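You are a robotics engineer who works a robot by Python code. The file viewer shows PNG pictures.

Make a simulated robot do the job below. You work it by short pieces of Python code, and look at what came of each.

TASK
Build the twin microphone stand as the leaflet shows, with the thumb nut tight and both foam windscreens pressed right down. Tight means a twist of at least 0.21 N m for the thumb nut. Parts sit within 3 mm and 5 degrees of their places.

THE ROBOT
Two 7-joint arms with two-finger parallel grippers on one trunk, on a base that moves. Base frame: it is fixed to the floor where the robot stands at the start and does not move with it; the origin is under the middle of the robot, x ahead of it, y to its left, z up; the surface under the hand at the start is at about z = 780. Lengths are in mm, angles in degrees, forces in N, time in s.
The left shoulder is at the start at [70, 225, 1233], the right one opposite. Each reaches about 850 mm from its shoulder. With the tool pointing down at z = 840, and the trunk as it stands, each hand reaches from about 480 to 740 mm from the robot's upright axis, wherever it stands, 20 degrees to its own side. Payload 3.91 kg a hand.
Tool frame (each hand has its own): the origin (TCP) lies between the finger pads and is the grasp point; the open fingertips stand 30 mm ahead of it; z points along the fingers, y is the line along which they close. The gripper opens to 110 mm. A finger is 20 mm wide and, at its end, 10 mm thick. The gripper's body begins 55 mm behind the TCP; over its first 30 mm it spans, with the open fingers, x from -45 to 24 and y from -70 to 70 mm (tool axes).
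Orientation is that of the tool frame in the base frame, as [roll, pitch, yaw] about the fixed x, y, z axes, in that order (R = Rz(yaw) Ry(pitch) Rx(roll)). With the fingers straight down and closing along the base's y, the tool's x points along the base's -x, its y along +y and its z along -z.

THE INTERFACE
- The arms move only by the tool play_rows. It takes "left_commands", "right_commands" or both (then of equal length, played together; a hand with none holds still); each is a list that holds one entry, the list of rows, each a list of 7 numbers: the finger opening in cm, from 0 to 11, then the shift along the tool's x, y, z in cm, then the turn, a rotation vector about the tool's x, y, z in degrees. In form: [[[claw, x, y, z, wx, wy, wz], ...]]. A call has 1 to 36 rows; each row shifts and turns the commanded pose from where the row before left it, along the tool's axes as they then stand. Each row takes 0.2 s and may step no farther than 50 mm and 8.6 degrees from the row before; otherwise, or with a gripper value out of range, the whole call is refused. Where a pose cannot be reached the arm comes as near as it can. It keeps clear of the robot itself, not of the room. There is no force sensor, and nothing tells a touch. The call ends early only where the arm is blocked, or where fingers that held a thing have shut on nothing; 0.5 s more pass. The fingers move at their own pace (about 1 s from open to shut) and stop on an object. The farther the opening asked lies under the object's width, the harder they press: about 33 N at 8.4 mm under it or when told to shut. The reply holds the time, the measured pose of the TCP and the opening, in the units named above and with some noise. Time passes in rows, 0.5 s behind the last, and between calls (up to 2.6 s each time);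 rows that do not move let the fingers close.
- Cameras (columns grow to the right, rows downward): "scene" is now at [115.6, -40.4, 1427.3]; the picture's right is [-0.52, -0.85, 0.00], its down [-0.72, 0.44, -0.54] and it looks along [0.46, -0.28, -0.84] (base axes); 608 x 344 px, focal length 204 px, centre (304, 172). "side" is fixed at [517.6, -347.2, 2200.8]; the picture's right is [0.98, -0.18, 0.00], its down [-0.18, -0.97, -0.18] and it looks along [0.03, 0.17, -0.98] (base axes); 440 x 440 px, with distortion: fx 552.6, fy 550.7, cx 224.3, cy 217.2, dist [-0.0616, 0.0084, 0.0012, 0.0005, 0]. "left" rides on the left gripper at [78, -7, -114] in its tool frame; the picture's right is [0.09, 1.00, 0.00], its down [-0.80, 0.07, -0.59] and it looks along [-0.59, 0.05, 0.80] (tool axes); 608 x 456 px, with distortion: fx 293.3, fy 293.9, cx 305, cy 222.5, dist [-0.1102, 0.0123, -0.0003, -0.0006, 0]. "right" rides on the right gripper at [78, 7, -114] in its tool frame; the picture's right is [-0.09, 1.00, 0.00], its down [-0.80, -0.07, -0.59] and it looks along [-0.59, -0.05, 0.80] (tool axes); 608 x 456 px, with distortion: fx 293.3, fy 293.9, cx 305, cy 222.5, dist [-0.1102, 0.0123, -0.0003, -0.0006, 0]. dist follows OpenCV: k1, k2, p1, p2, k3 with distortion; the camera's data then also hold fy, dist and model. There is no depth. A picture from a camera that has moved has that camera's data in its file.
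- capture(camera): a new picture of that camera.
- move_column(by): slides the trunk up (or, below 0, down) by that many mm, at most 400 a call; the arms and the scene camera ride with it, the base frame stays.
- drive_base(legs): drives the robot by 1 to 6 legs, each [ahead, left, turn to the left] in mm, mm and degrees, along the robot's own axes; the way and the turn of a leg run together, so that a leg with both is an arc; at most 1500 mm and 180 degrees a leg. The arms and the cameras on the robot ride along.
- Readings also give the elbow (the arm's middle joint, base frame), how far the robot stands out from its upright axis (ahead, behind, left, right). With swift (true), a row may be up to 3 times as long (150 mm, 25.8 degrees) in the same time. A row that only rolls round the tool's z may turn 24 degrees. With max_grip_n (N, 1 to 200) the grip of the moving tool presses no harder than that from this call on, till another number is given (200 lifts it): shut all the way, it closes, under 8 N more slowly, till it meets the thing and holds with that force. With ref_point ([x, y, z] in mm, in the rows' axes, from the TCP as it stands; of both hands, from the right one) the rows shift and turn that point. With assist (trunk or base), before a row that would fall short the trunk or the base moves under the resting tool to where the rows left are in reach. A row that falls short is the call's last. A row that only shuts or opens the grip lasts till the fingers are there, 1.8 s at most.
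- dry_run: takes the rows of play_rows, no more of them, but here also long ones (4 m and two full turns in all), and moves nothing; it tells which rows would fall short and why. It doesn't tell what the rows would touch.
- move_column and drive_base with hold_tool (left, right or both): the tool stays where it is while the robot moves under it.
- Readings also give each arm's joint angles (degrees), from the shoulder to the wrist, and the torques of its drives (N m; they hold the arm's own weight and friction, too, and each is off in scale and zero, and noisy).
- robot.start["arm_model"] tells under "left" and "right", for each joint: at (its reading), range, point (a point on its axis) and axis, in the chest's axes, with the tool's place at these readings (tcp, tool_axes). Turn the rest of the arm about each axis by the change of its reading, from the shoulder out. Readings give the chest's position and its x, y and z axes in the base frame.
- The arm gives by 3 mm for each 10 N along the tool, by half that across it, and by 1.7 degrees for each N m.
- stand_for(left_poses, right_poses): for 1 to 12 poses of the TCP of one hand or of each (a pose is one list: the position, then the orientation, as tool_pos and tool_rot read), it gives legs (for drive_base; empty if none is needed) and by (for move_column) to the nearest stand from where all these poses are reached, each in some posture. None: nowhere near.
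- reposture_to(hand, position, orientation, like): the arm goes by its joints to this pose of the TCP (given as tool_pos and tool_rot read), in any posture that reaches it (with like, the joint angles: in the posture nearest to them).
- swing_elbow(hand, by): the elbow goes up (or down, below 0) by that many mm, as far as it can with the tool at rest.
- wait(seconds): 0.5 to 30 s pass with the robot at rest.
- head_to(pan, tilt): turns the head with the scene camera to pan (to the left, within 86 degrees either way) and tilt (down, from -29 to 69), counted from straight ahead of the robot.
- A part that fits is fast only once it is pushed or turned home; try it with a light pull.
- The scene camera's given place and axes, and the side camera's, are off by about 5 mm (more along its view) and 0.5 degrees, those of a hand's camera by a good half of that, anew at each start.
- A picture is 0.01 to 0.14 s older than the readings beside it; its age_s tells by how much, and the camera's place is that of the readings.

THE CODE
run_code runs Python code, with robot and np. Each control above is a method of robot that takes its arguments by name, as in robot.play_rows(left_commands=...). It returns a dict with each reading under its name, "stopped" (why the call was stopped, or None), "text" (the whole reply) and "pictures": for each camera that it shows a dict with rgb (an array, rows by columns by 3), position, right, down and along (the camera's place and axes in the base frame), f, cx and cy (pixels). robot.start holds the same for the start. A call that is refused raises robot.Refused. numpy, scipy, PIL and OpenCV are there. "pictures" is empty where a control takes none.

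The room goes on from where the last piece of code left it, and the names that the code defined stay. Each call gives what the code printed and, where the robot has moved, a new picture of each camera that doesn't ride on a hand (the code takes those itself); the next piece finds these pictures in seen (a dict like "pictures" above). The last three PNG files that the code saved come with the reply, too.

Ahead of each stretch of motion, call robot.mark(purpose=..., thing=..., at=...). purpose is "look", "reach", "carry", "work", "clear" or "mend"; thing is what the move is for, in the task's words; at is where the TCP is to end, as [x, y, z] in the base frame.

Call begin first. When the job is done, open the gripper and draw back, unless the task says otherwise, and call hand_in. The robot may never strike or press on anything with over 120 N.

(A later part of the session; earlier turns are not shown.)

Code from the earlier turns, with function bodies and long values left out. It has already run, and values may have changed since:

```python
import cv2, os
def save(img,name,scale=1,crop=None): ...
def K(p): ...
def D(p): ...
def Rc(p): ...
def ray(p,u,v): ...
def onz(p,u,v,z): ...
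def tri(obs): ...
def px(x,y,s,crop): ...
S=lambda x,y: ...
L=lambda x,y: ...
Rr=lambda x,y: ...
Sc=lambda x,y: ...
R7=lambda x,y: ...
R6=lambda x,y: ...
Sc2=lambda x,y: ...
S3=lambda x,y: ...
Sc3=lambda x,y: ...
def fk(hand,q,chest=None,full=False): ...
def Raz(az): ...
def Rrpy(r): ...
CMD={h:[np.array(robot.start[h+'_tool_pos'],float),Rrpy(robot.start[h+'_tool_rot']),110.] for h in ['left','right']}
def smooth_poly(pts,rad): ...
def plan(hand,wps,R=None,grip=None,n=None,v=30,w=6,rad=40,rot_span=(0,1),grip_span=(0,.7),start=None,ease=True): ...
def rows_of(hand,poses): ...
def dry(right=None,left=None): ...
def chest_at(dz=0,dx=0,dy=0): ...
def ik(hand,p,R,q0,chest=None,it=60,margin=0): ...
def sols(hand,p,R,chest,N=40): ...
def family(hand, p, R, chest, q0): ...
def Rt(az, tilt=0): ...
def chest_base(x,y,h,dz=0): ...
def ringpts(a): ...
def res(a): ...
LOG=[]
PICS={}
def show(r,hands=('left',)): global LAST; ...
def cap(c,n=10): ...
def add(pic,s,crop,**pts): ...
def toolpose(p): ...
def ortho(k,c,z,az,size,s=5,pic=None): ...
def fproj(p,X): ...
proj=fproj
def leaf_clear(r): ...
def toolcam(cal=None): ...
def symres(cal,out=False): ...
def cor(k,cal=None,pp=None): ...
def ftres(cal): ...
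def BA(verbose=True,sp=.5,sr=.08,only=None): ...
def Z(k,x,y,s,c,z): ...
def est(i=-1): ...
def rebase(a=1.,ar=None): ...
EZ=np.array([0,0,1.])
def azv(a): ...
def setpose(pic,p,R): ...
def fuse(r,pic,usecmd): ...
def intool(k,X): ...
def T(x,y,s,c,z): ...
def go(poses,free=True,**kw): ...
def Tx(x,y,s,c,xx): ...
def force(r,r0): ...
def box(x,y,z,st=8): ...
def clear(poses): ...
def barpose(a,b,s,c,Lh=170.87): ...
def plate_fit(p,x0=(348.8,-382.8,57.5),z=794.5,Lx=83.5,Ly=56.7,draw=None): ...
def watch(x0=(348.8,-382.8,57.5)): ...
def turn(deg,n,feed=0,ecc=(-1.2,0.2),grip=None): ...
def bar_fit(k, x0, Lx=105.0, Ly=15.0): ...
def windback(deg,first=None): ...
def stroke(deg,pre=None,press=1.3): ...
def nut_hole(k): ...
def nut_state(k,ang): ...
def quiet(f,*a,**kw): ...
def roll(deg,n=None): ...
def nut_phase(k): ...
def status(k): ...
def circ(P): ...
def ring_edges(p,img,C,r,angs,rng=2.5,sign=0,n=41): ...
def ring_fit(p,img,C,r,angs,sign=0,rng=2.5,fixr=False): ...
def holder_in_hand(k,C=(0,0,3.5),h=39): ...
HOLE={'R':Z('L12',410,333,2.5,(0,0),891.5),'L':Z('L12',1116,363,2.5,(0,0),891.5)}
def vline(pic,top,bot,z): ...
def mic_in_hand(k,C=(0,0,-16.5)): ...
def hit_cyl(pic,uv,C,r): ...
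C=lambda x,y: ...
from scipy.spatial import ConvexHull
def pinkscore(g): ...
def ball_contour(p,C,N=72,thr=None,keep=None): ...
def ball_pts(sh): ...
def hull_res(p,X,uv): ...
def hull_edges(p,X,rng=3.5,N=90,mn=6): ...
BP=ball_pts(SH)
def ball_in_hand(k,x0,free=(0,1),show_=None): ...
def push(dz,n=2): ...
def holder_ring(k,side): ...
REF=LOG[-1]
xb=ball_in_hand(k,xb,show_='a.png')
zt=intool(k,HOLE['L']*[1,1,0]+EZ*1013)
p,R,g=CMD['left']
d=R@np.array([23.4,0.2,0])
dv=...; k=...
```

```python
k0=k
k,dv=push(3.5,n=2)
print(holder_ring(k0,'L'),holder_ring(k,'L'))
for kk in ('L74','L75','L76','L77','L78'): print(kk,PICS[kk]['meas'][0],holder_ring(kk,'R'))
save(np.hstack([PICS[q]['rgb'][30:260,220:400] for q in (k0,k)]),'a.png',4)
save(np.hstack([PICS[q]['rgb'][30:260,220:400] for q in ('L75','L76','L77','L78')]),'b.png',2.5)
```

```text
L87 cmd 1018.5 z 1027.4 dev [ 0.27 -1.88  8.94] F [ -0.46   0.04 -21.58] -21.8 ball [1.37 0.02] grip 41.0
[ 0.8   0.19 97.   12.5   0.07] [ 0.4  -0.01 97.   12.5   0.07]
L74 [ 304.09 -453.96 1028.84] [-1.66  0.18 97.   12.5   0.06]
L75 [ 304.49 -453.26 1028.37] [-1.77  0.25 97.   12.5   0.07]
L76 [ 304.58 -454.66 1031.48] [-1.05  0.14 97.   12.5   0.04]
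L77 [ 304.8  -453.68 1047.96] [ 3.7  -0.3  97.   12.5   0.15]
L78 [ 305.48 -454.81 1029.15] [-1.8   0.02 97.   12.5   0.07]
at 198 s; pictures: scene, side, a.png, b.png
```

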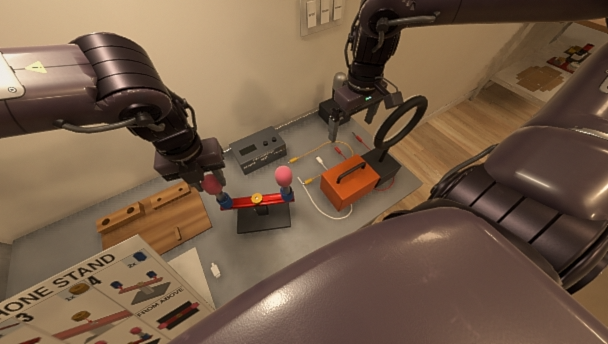

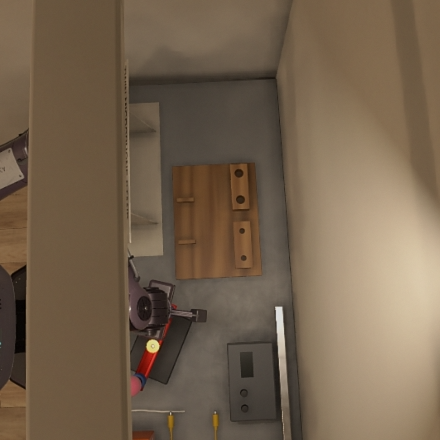

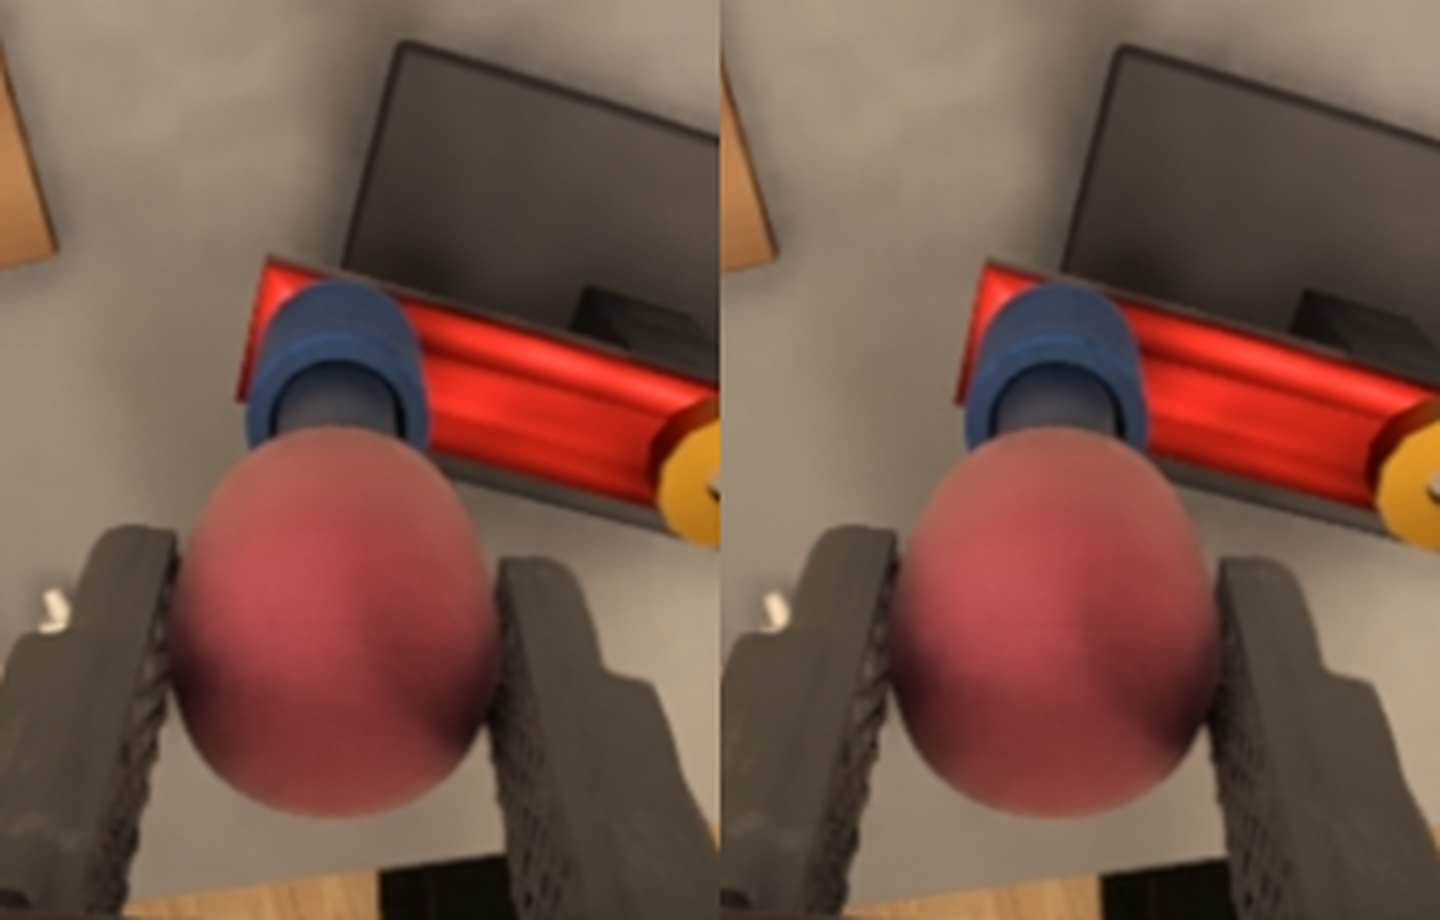

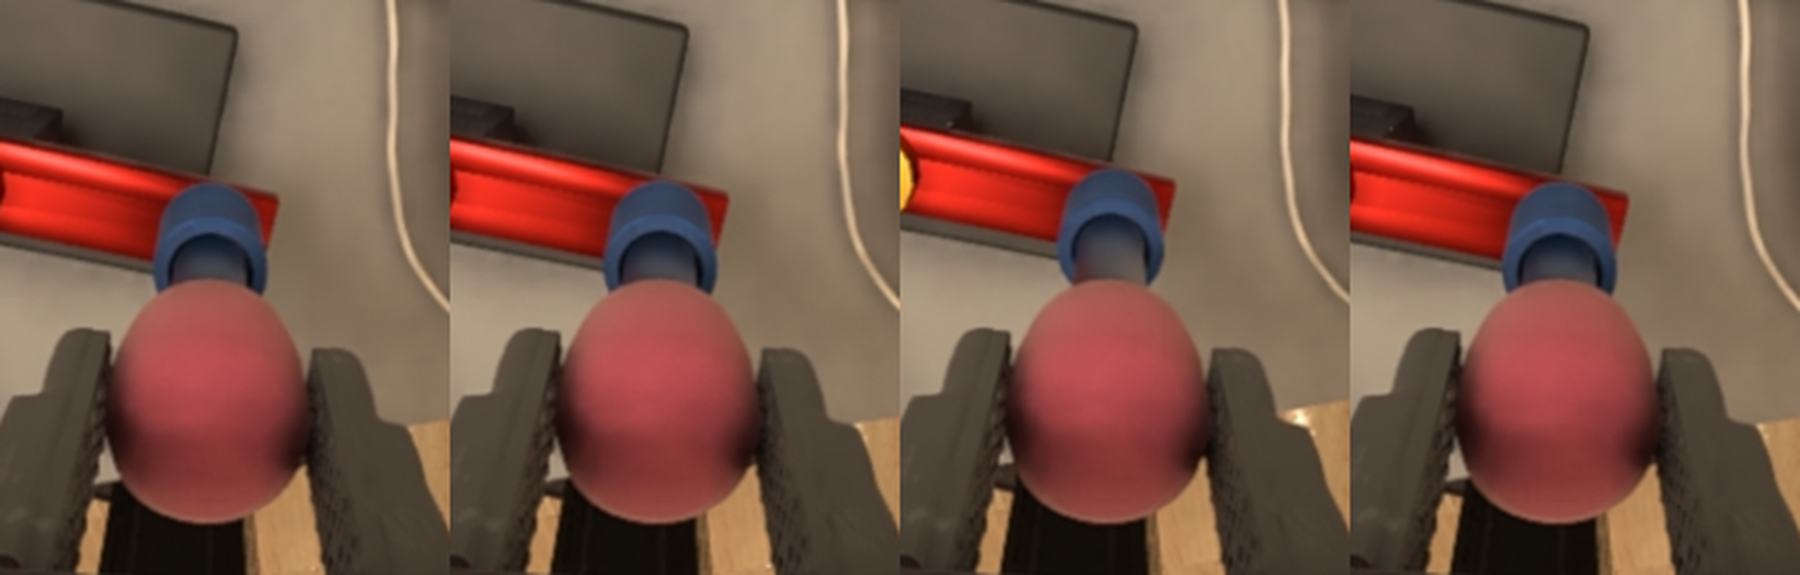

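```python
robot.mark(purpose='work',thing='second foam windscreen',at=[394,-309,1046])
k,dv=push(-28.5,n=6)
print(holder_ring(k,'L'))
def enh(q):
    a=PICS[q]['f32'][85:160,270:345];return np.clip((a-30)*2.6,0,255).astype(np.uint8)
save(np.hstack([enh(q) for q in ('L84',k,'L85')]),'a.png',8)
save(np.hstack([enh(q) for q in ('L69','L70','L77')]),'b.png',8)
print([PICS[q]['meas'][0][2] for q in ('L84',k,'L85','L69','L70','L77')])
```

```text
L88 cmd 1047.0 z 1047.1 dev [ 0.64 -0.77  0.06] F [-2.47  1.56  4.11] 2.3 ball [1.34 0.02] grip 41.0
[ 5.4  -0.91 97.   12.5   0.14]
[np.float64(1052.1330536931537), np.float64(1047.063583802181), np.float64(1032.3814970439353), np.float64(1052.3623056672834), np.float64(1046.019013669433), np.float64(1047.962810813111)]
at 200 s; pictures: scene, side, a.png, b.png
```

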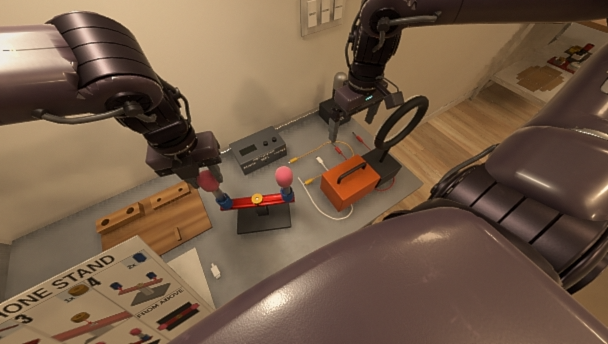

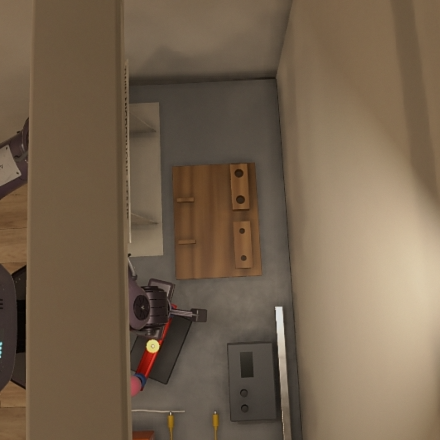

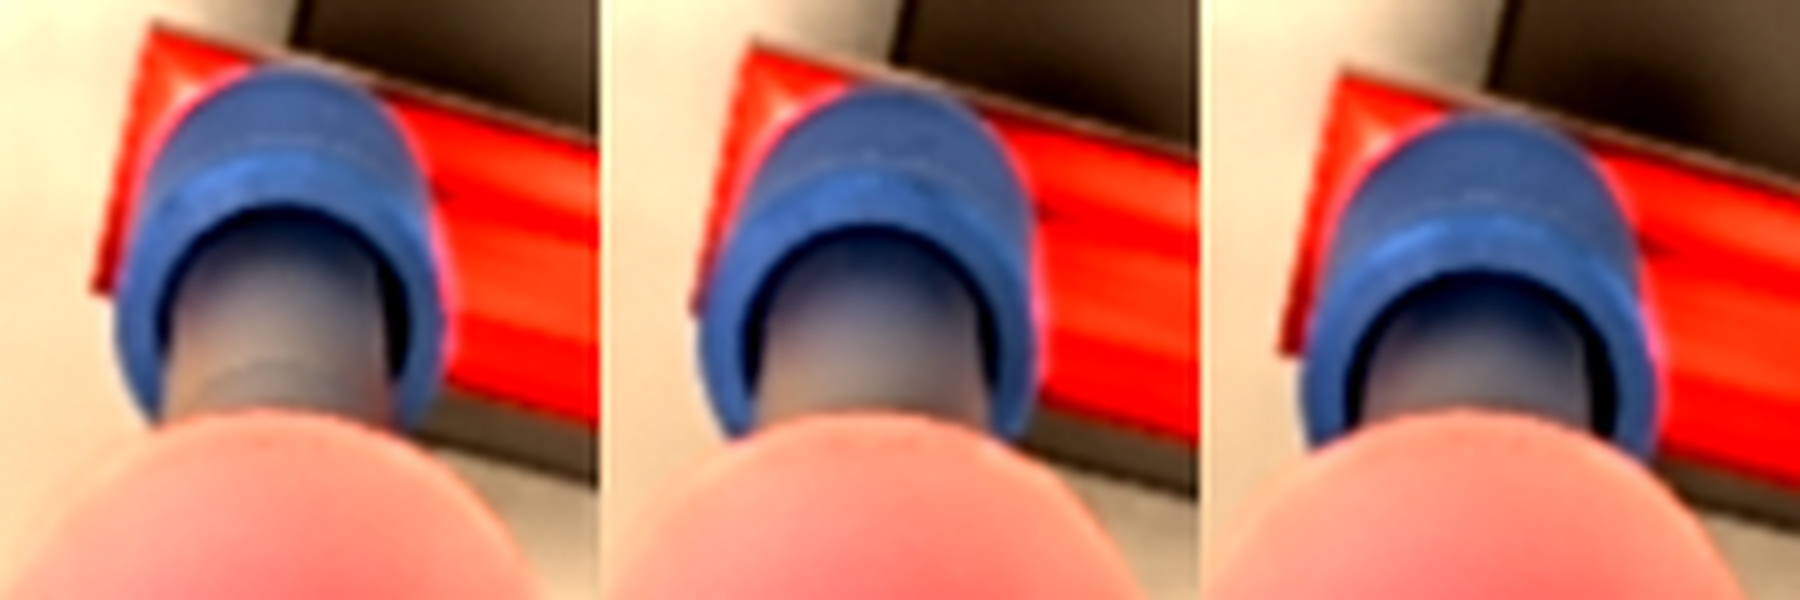

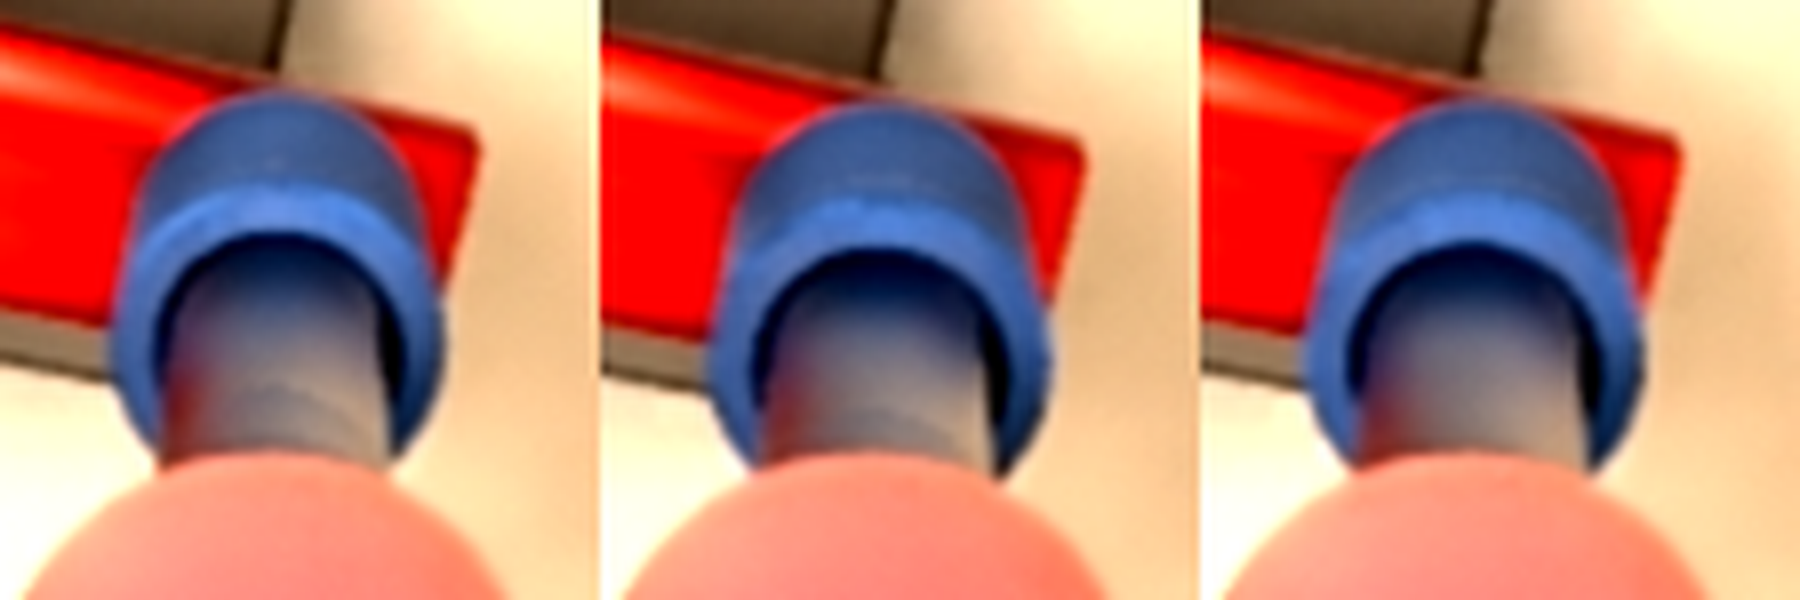

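```python
robot.mark(purpose='work',thing='second foam windscreen',at=[394,-309,1028])
k,dv=push(25.5,n=7)
print(holder_ring(k,'L'))
save(PICS[k]['rgb'],'a.png',2)
p,R,g=CMD['left']
for end in ([430,-290,1125],[440,-300,1130],[420,-310,1130]):
    ps=plan('left',[np.r_[p[:2],1095],end],start=[np.r_[p[:2],1029],R,60],rad=20)
    print(clear(ps))
```

```text
L89 cmd 1021.5 z 1028.5 dev [-0.57 -0.85  7.05] F [  0.18   1.41 -12.93] -13.4 ball [1.33 0.02] grip 41.0
[ 0.6   0.05 97.   12.5   0.06]
(87, 0, 'wall', 154, 'rows', 5)
(85, 0, 'wall', 143, 'rows', 6)
(86, 0, 'wall', 162, 'rows', 5)
at 201 s; pictures: scene, side, a.png
```

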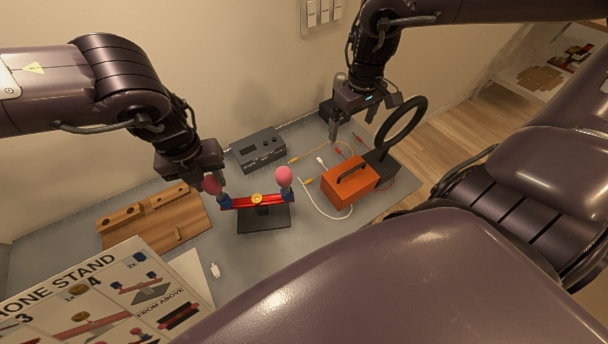

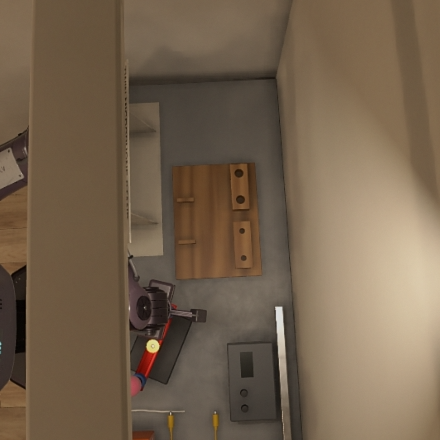

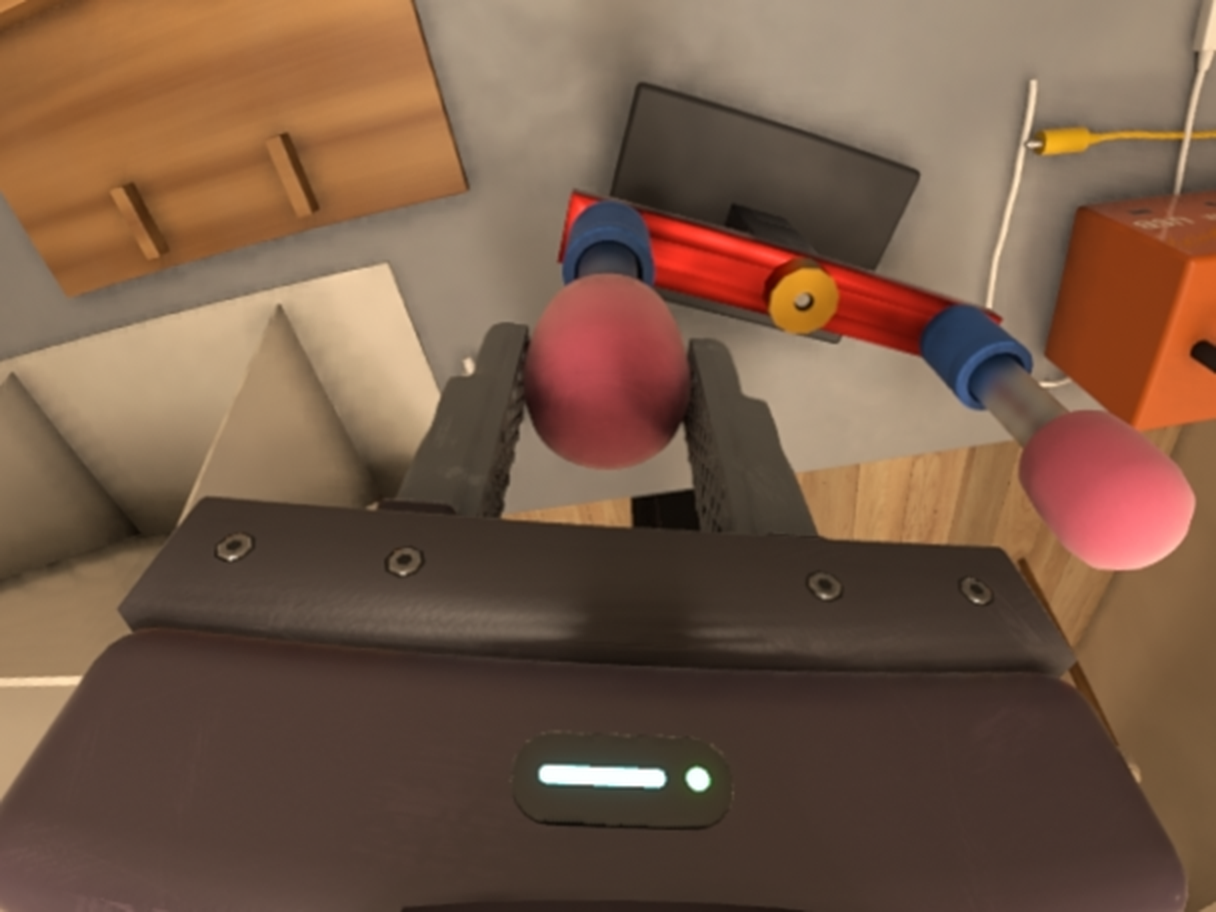

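```python
end=np.array([465,-220,1125.])
robot.mark(purpose='clear',thing='second foam windscreen',at=end.tolist())
p,R,g=CMD['left'];p1=np.r_[p[:2],1027.5]
ps=[[p1,R,0],[p1,R,70]]+plan('left',[np.r_[p[:2],1105],end],start=[p1,R,70],rad=25,v=28)
print(clear(ps))
for q in ps: print(q[0].round(1),q[2])
assert clear(ps)[0]>40
k=go(ps)
save(PICS[k]['rgb'],'a.png',2)
sc=cap('scene');save(sc['rgb'],'b.png',8,(180,145,320,250))
print(watch())
```

```text
(78, 0, 'wall', 129, 'rows', 11)
[ 394.2 -308.9 1027.5] 0
[ 394.2 -308.9 1027.5] 70
[ 394.2 -308.9 1036.7] 70
[ 394.2 -308.9 1059.4] 70
[ 394.3 -308.8 1083.7] 70
[ 401.2 -300.1 1104.3] 70
[ 415.6 -282.  1111. ] 70
[ 430.5 -263.3 1115.3] 70
[ 445.4 -244.6 1119.5] 70
[ 459.4 -227.1 1123.4] 70
[ 465. -220. 1125.] 70
t 204.4 stopped: None
left [464.4, -219.0, 1126.8] [179.9, 0.0, -23.2] grip 70.0 | cmd [ 465. -220. 1125.] 
  q [137.5, 22.8, -125.3, 98.3, -70.3, 40.4, -36.6] tau [14.82, -0.54, 6.46, -4.61, -0.05, 0.07, -0.08] elbow [276.9, 14.1, 1433.8] chest [-31.4, -273.9, 1232.3]
  L90 tool by cam [ 464.95 -218.87 1124.86] dev [-0.05  1.13 -0.14] rot dev (base) [-0.01  0.2  -0.18] leaflet 148
  mean dev [-0.33  1.07  0.83] [-0.05  0.12 -0.19]
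[[ 350.28 -382.74   57.8    70.  ]
 [ 347.8  -384.82   58.57   35.  ]
 [ 345.19 -382.78   57.99   60.  ]]
at 204 s; pictures: scene, side, a.png, b.png
```

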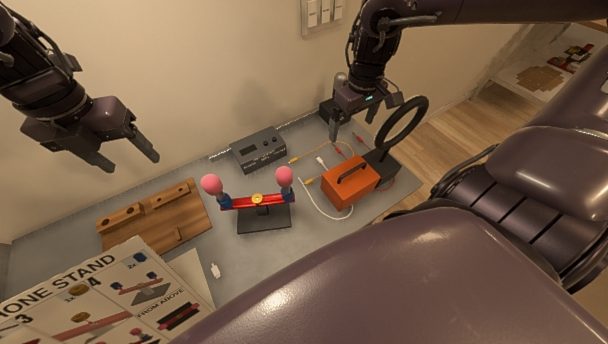

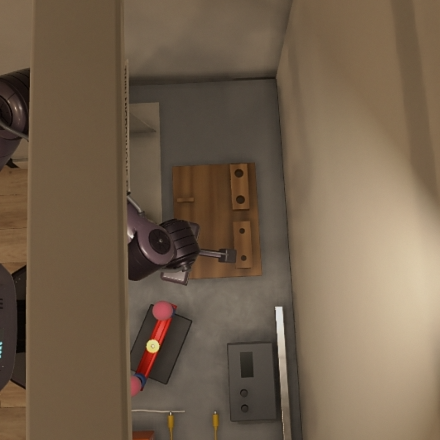

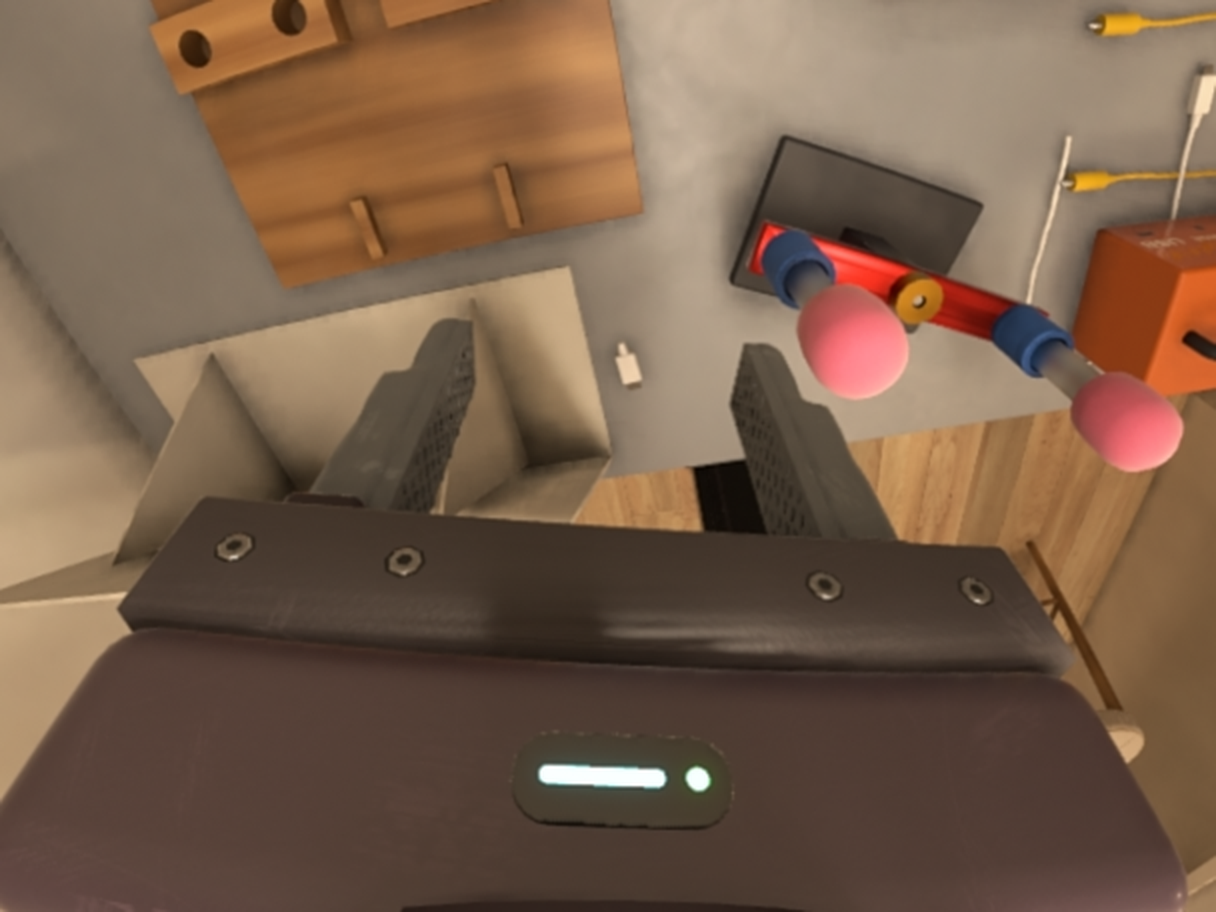

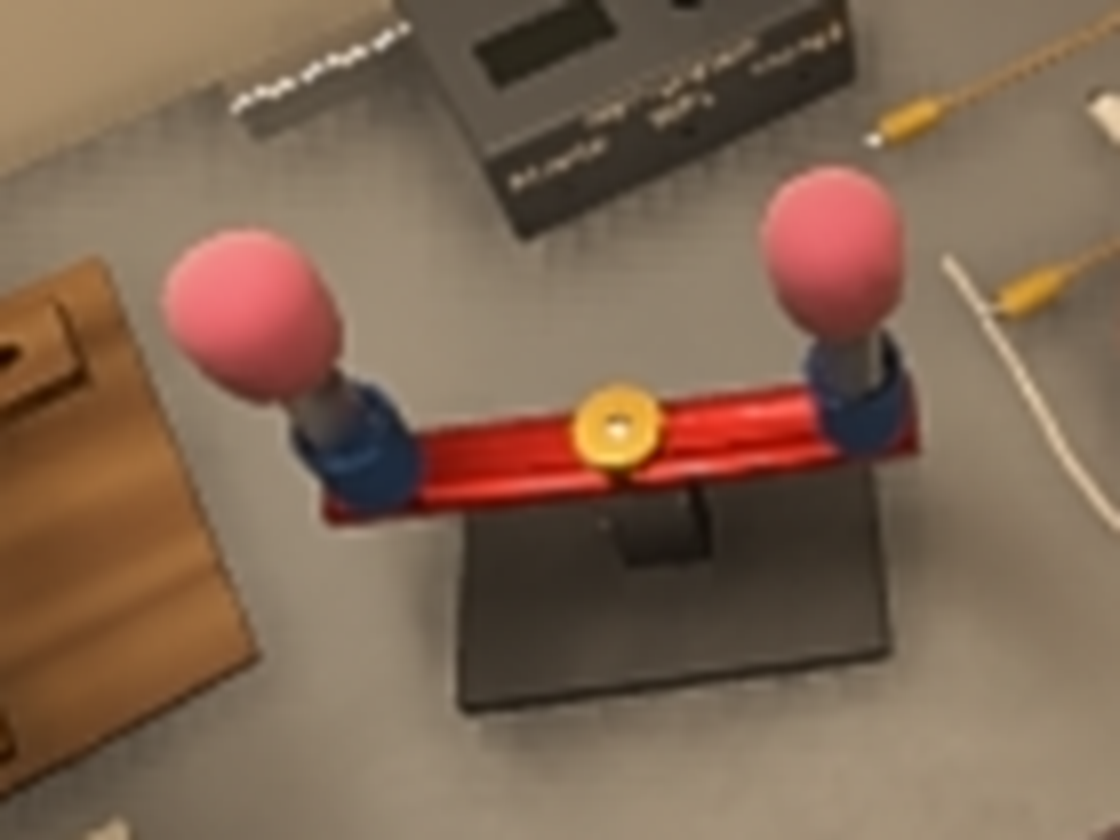

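```python
pm,Rm=PICS[k]['meas']
for s in 'LR':
    x0=intool(k,HOLE[s]*[1,1,0]+EZ*983.8)
    for fr in ((0,1),(0,1,2)):
        x=quiet(ball_in_hand,k,x0,free=fr)
        print(s,fr,'foot',pm+Rm@x[:3],'hole',HOLE[s])
sd=cap('side')
save(np.hstack([robot.start['pictures']['side']['rgb'],sd['rgb']]),'a.png',2)
save(robot.start['pictures']['scene']['rgb'],'b.png',2.5)
save(sc['rgb'],'c.png',2.5)
print([q for q in PICS if not q.startswith('L')])
import os;print([f for f in os.listdir('.') if f.endswith('png')])
print(LAST['right_gripper_width'],LAST['left_gripper_width'])
```

```text
L (0, 1) foot [ 395.43 -309.5   984.15] hole [ 394.85 -310.14  891.5 ]
L (0, 1, 2) foot [ 397.02 -308.73  986.8 ] hole [ 394.85 -310.14  891.5 ]
R (0, 1) foot [ 304.87 -452.    984.25] hole [ 302.93 -454.17  891.5 ]
R (0, 1, 2) foot [ 305.49 -451.44  984.87] hole [ 302.93 -454.17  891.5 ]
['R1', 'C1', 'S1', 'R0', 'C0', 'S0', 'R5', 'R6', 'R8', 'C8', 'Rw', 'Sw', 'Cw', 'R25', 'R58', 'C58']
['a.png', 'c.png', 'b.png']
110.1 70.0
at 204 s; pictures: a.png, b.png, c.png
```

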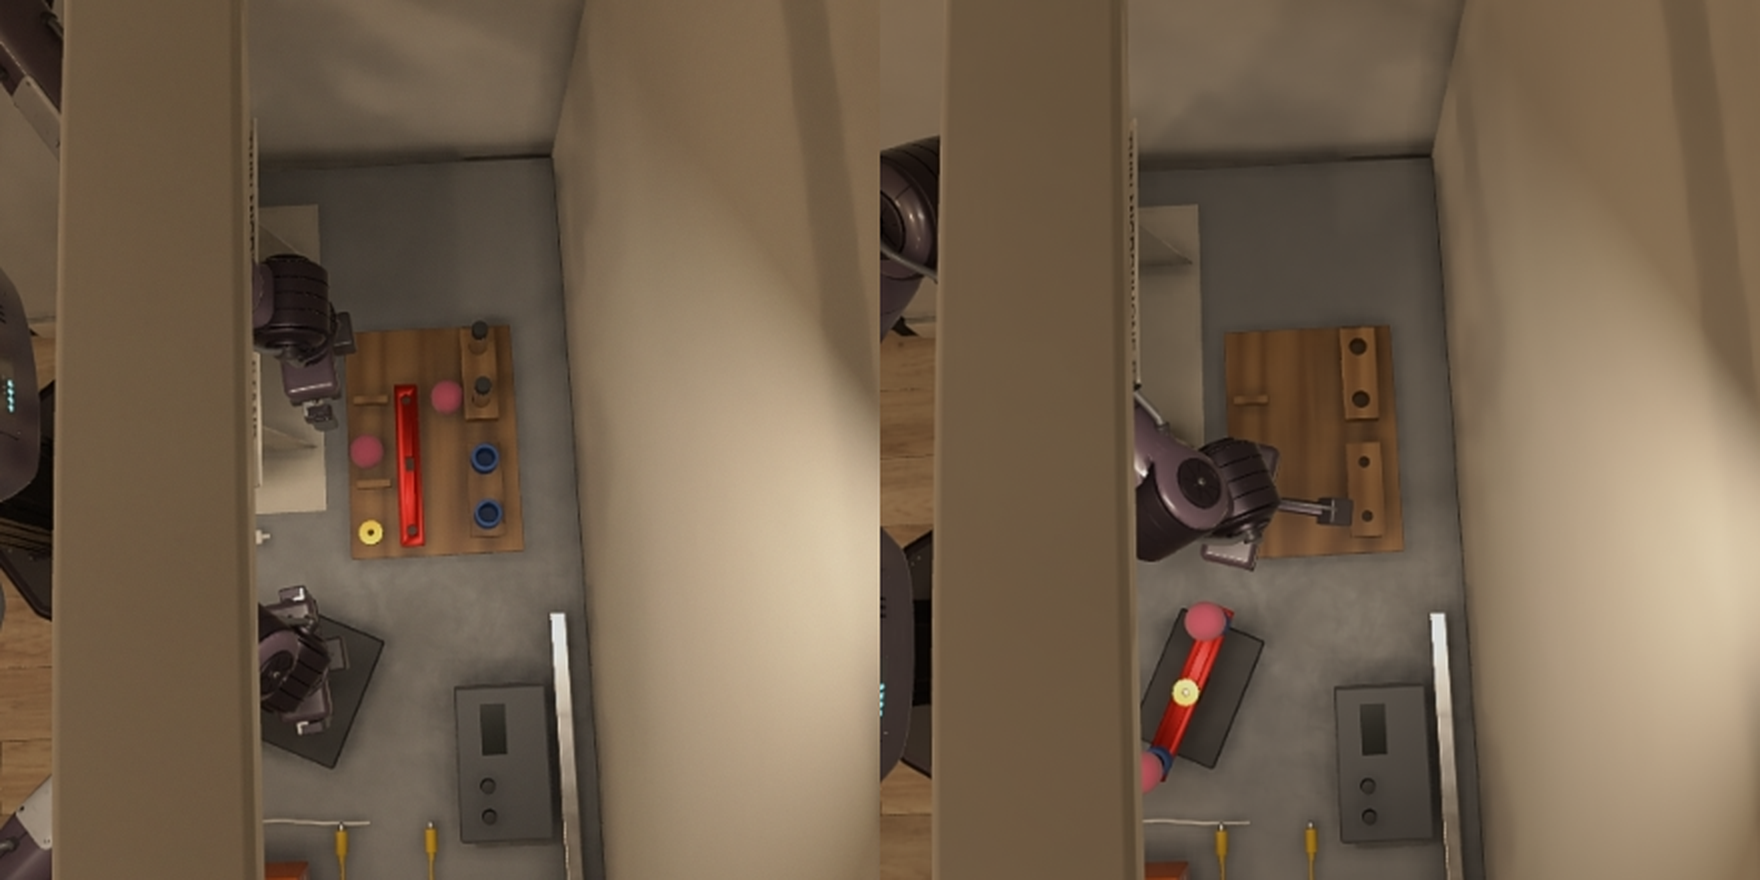

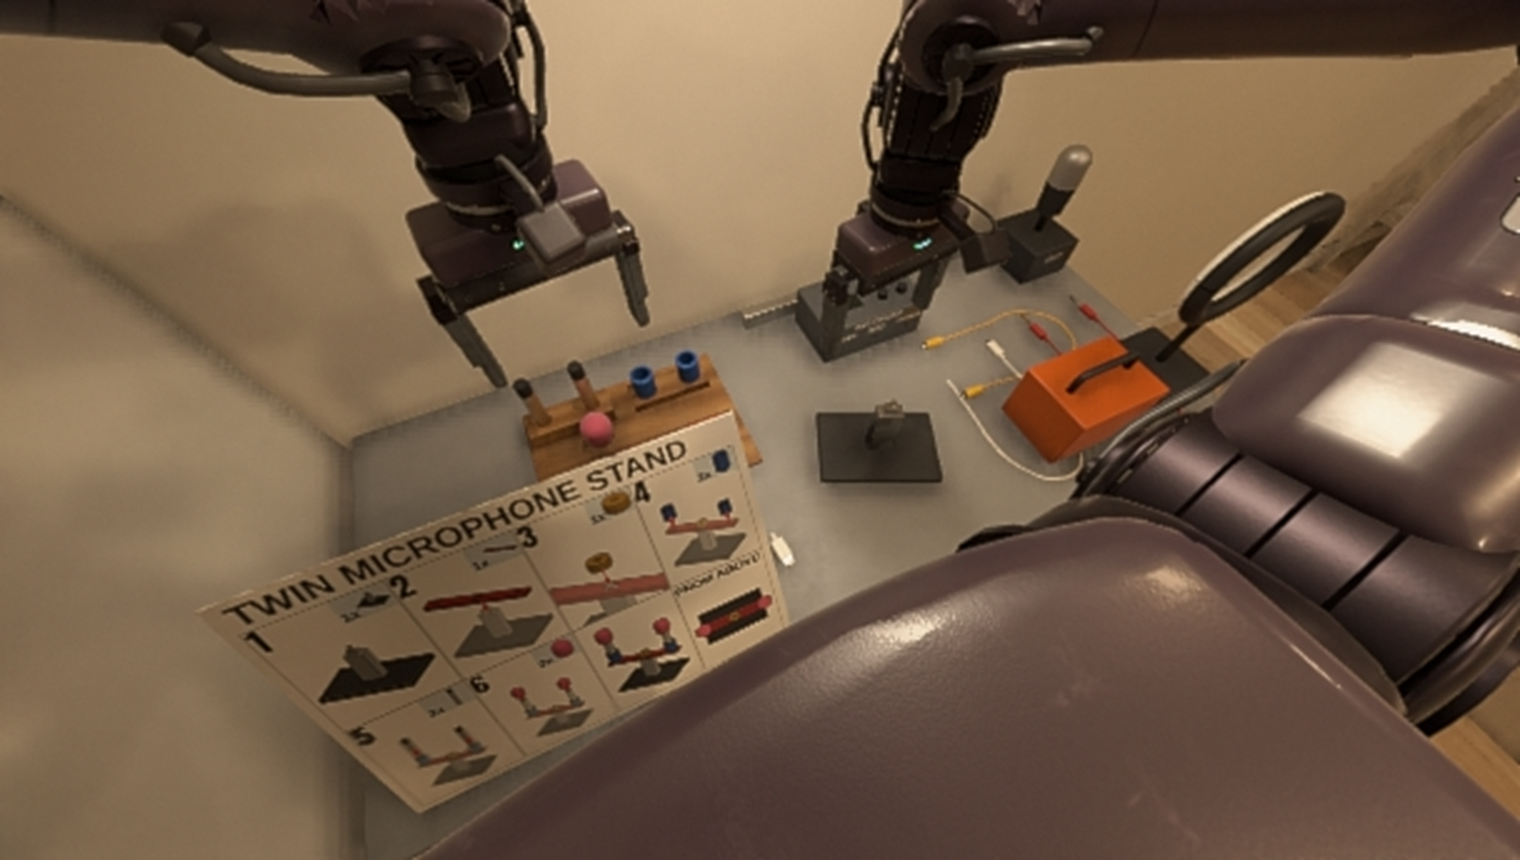

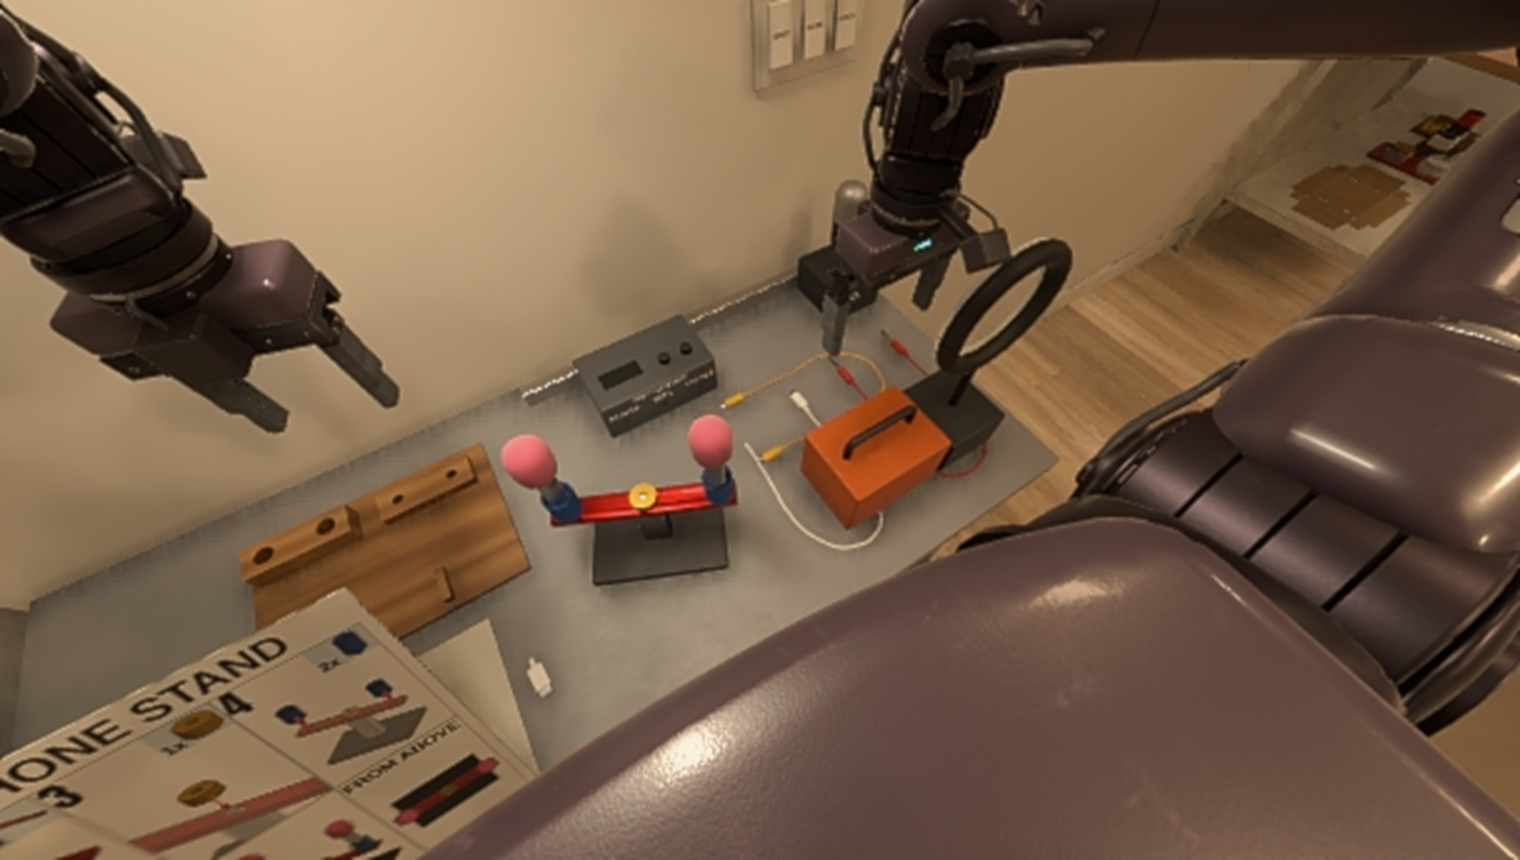

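```python
for q in ['L78','L79','L83','L84','L85','L86','L88','L89','L90']:
    pm,Rm=PICS[q]['meas']
    x0=intool(q,HOLE['R']*[1,1,0]+EZ*984.2)
    try:
        x=quiet(ball_in_hand,q,x0,free=(0,1));x3=quiet(ball_in_hand,q,x0,free=(0,1,2))
        print(q,pm.round(1),'foot',(pm+Rm@x[:3]).round(2),(pm+Rm@x3[:3]).round(2))
    except Exception as e: print(q,'n/a',e)
# overlay of the nominal right column
q='L90';pm,Rm=PICS[q]['meas'];tc=toolcam()
im=cv2.resize(PICS[q]['rgb'][90:250,360:608],None,fx=7,fy=7,interpolation=cv2.INTER_CUBIC).copy()
th=np.linspace(0,2*np.pi,60)
for s in 'LR':
    H=HOLE[s]*[1,1,0]
    P=[H+np.c_[r*np.cos(th),r*np.sin(th),z+0*th] for r,z in ((16.5,891.5),(16.5,932),(12.5,932))]
    B=proj(tc,(BP+H+EZ*984.2-pm)@Rm);B=B[ConvexHull(B).vertices]
    for a in np.vstack([proj(tc,(np.vstack(P)-pm)@Rm),B]): cv2.circle(im,tuple(((a-[360,90]+.5)*7).astype(int).tolist()),2,(0,255,0),-1)
save(im,'a.png')
```

```text
L78 [ 305.5 -454.8 1029.2] foot [ 303.51 -453.93  984.2 ] [ 305.02 -454.37  986.38]
L79 [ 304.3 -454.  1025.9] foot [ 303.09 -453.54  983.49] [ 304.04 -453.87  985.07]
L83 [ 372.6 -299.7 1066.8] foot [ 304.15 -452.62  983.86] [ 304.18 -452.6   983.9 ]
L84 [ 394.3 -309.3 1052.1] foot [ 304.7  -452.93  984.2 ] [ 304.52 -453.06  984.04]
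L85 [ 394.4 -309.5 1032.4] foot [ 304.72 -452.43  984.2 ] [ 303.79 -453.1   983.37]
L86 [ 394.6 -309.8 1027.9] foot [ 305.71 -452.16  984.19] [ 304.38 -453.14  983.22]
L88 [ 394.9 -309.7 1047.1] foot [ 304.11 -453.89  984.2 ] [ 304.21 -453.82  984.28]
L89 [ 393.7 -309.7 1028.5] foot [ 304.28 -452.94  984.2 ] [ 303.85 -453.25  983.87]
L90 [ 464.7 -218.9 1125.8] foot [ 305.27 -451.64  984.65] [ 305.49 -451.44  984.87]
at 204 s; pictures: a.png
```

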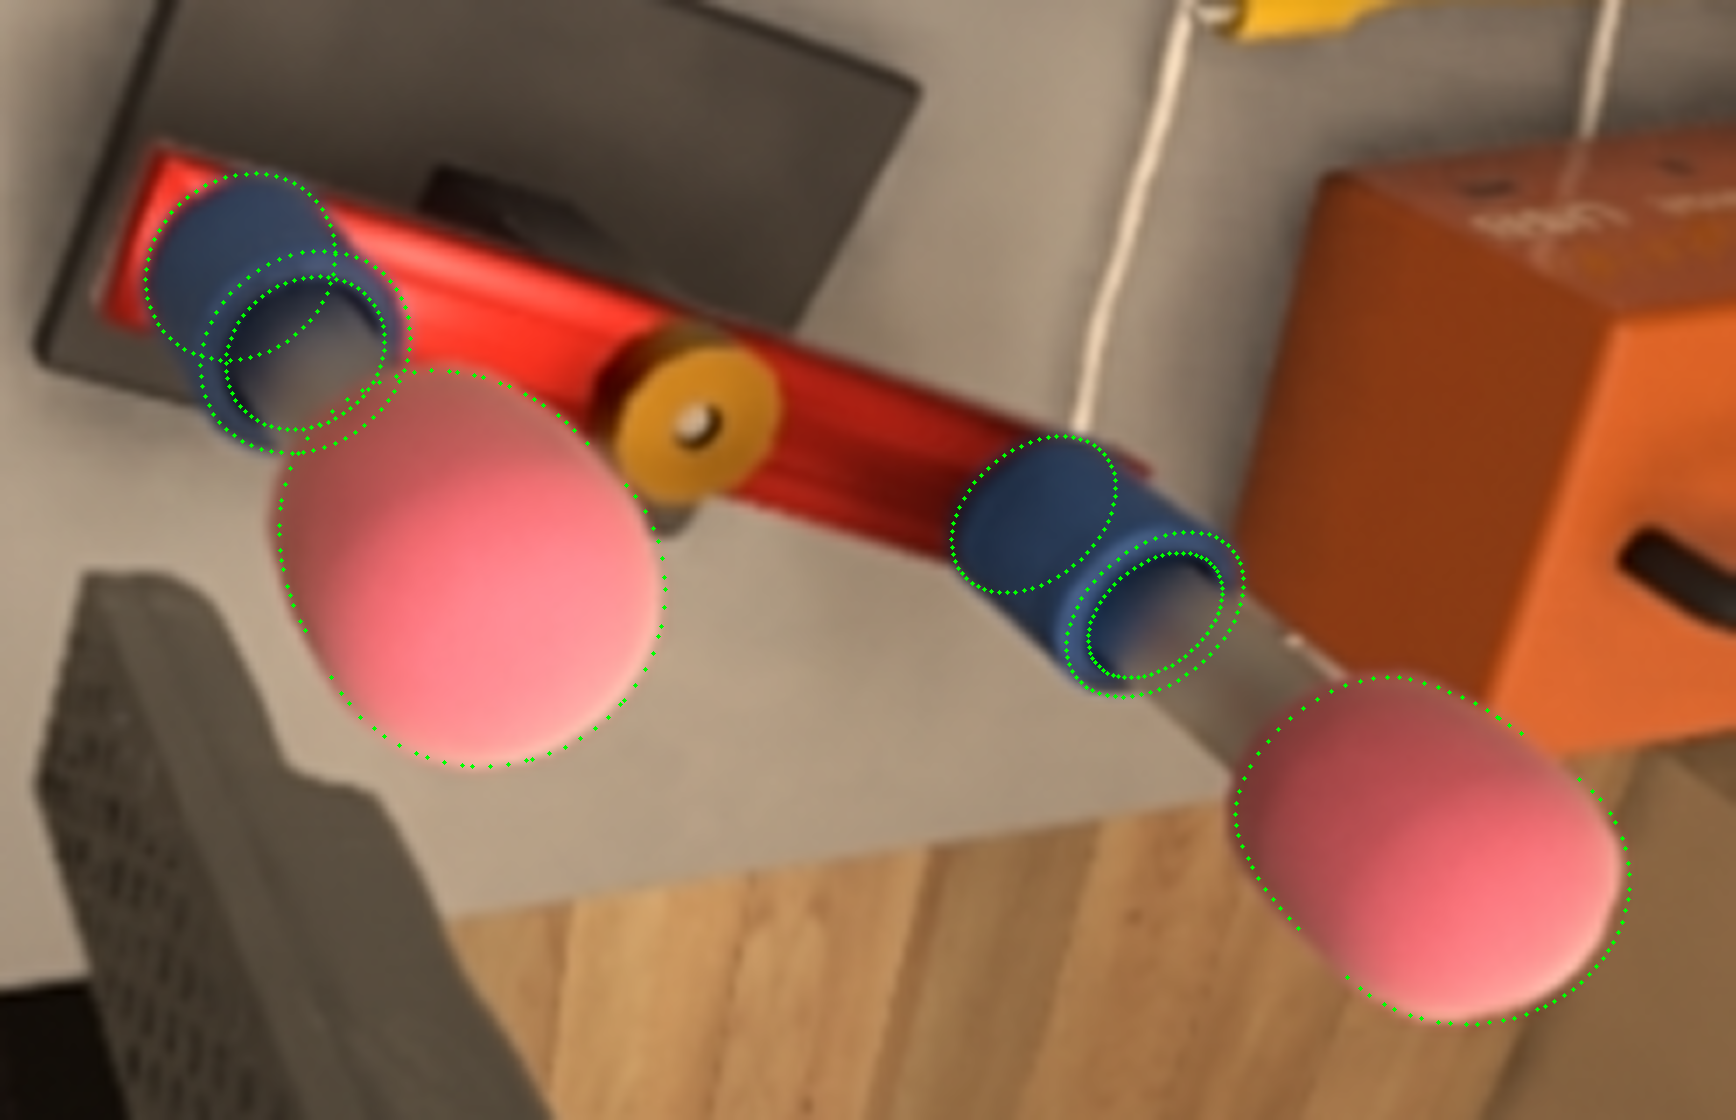

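Request:
hand_in()

```text
Handed in.
```

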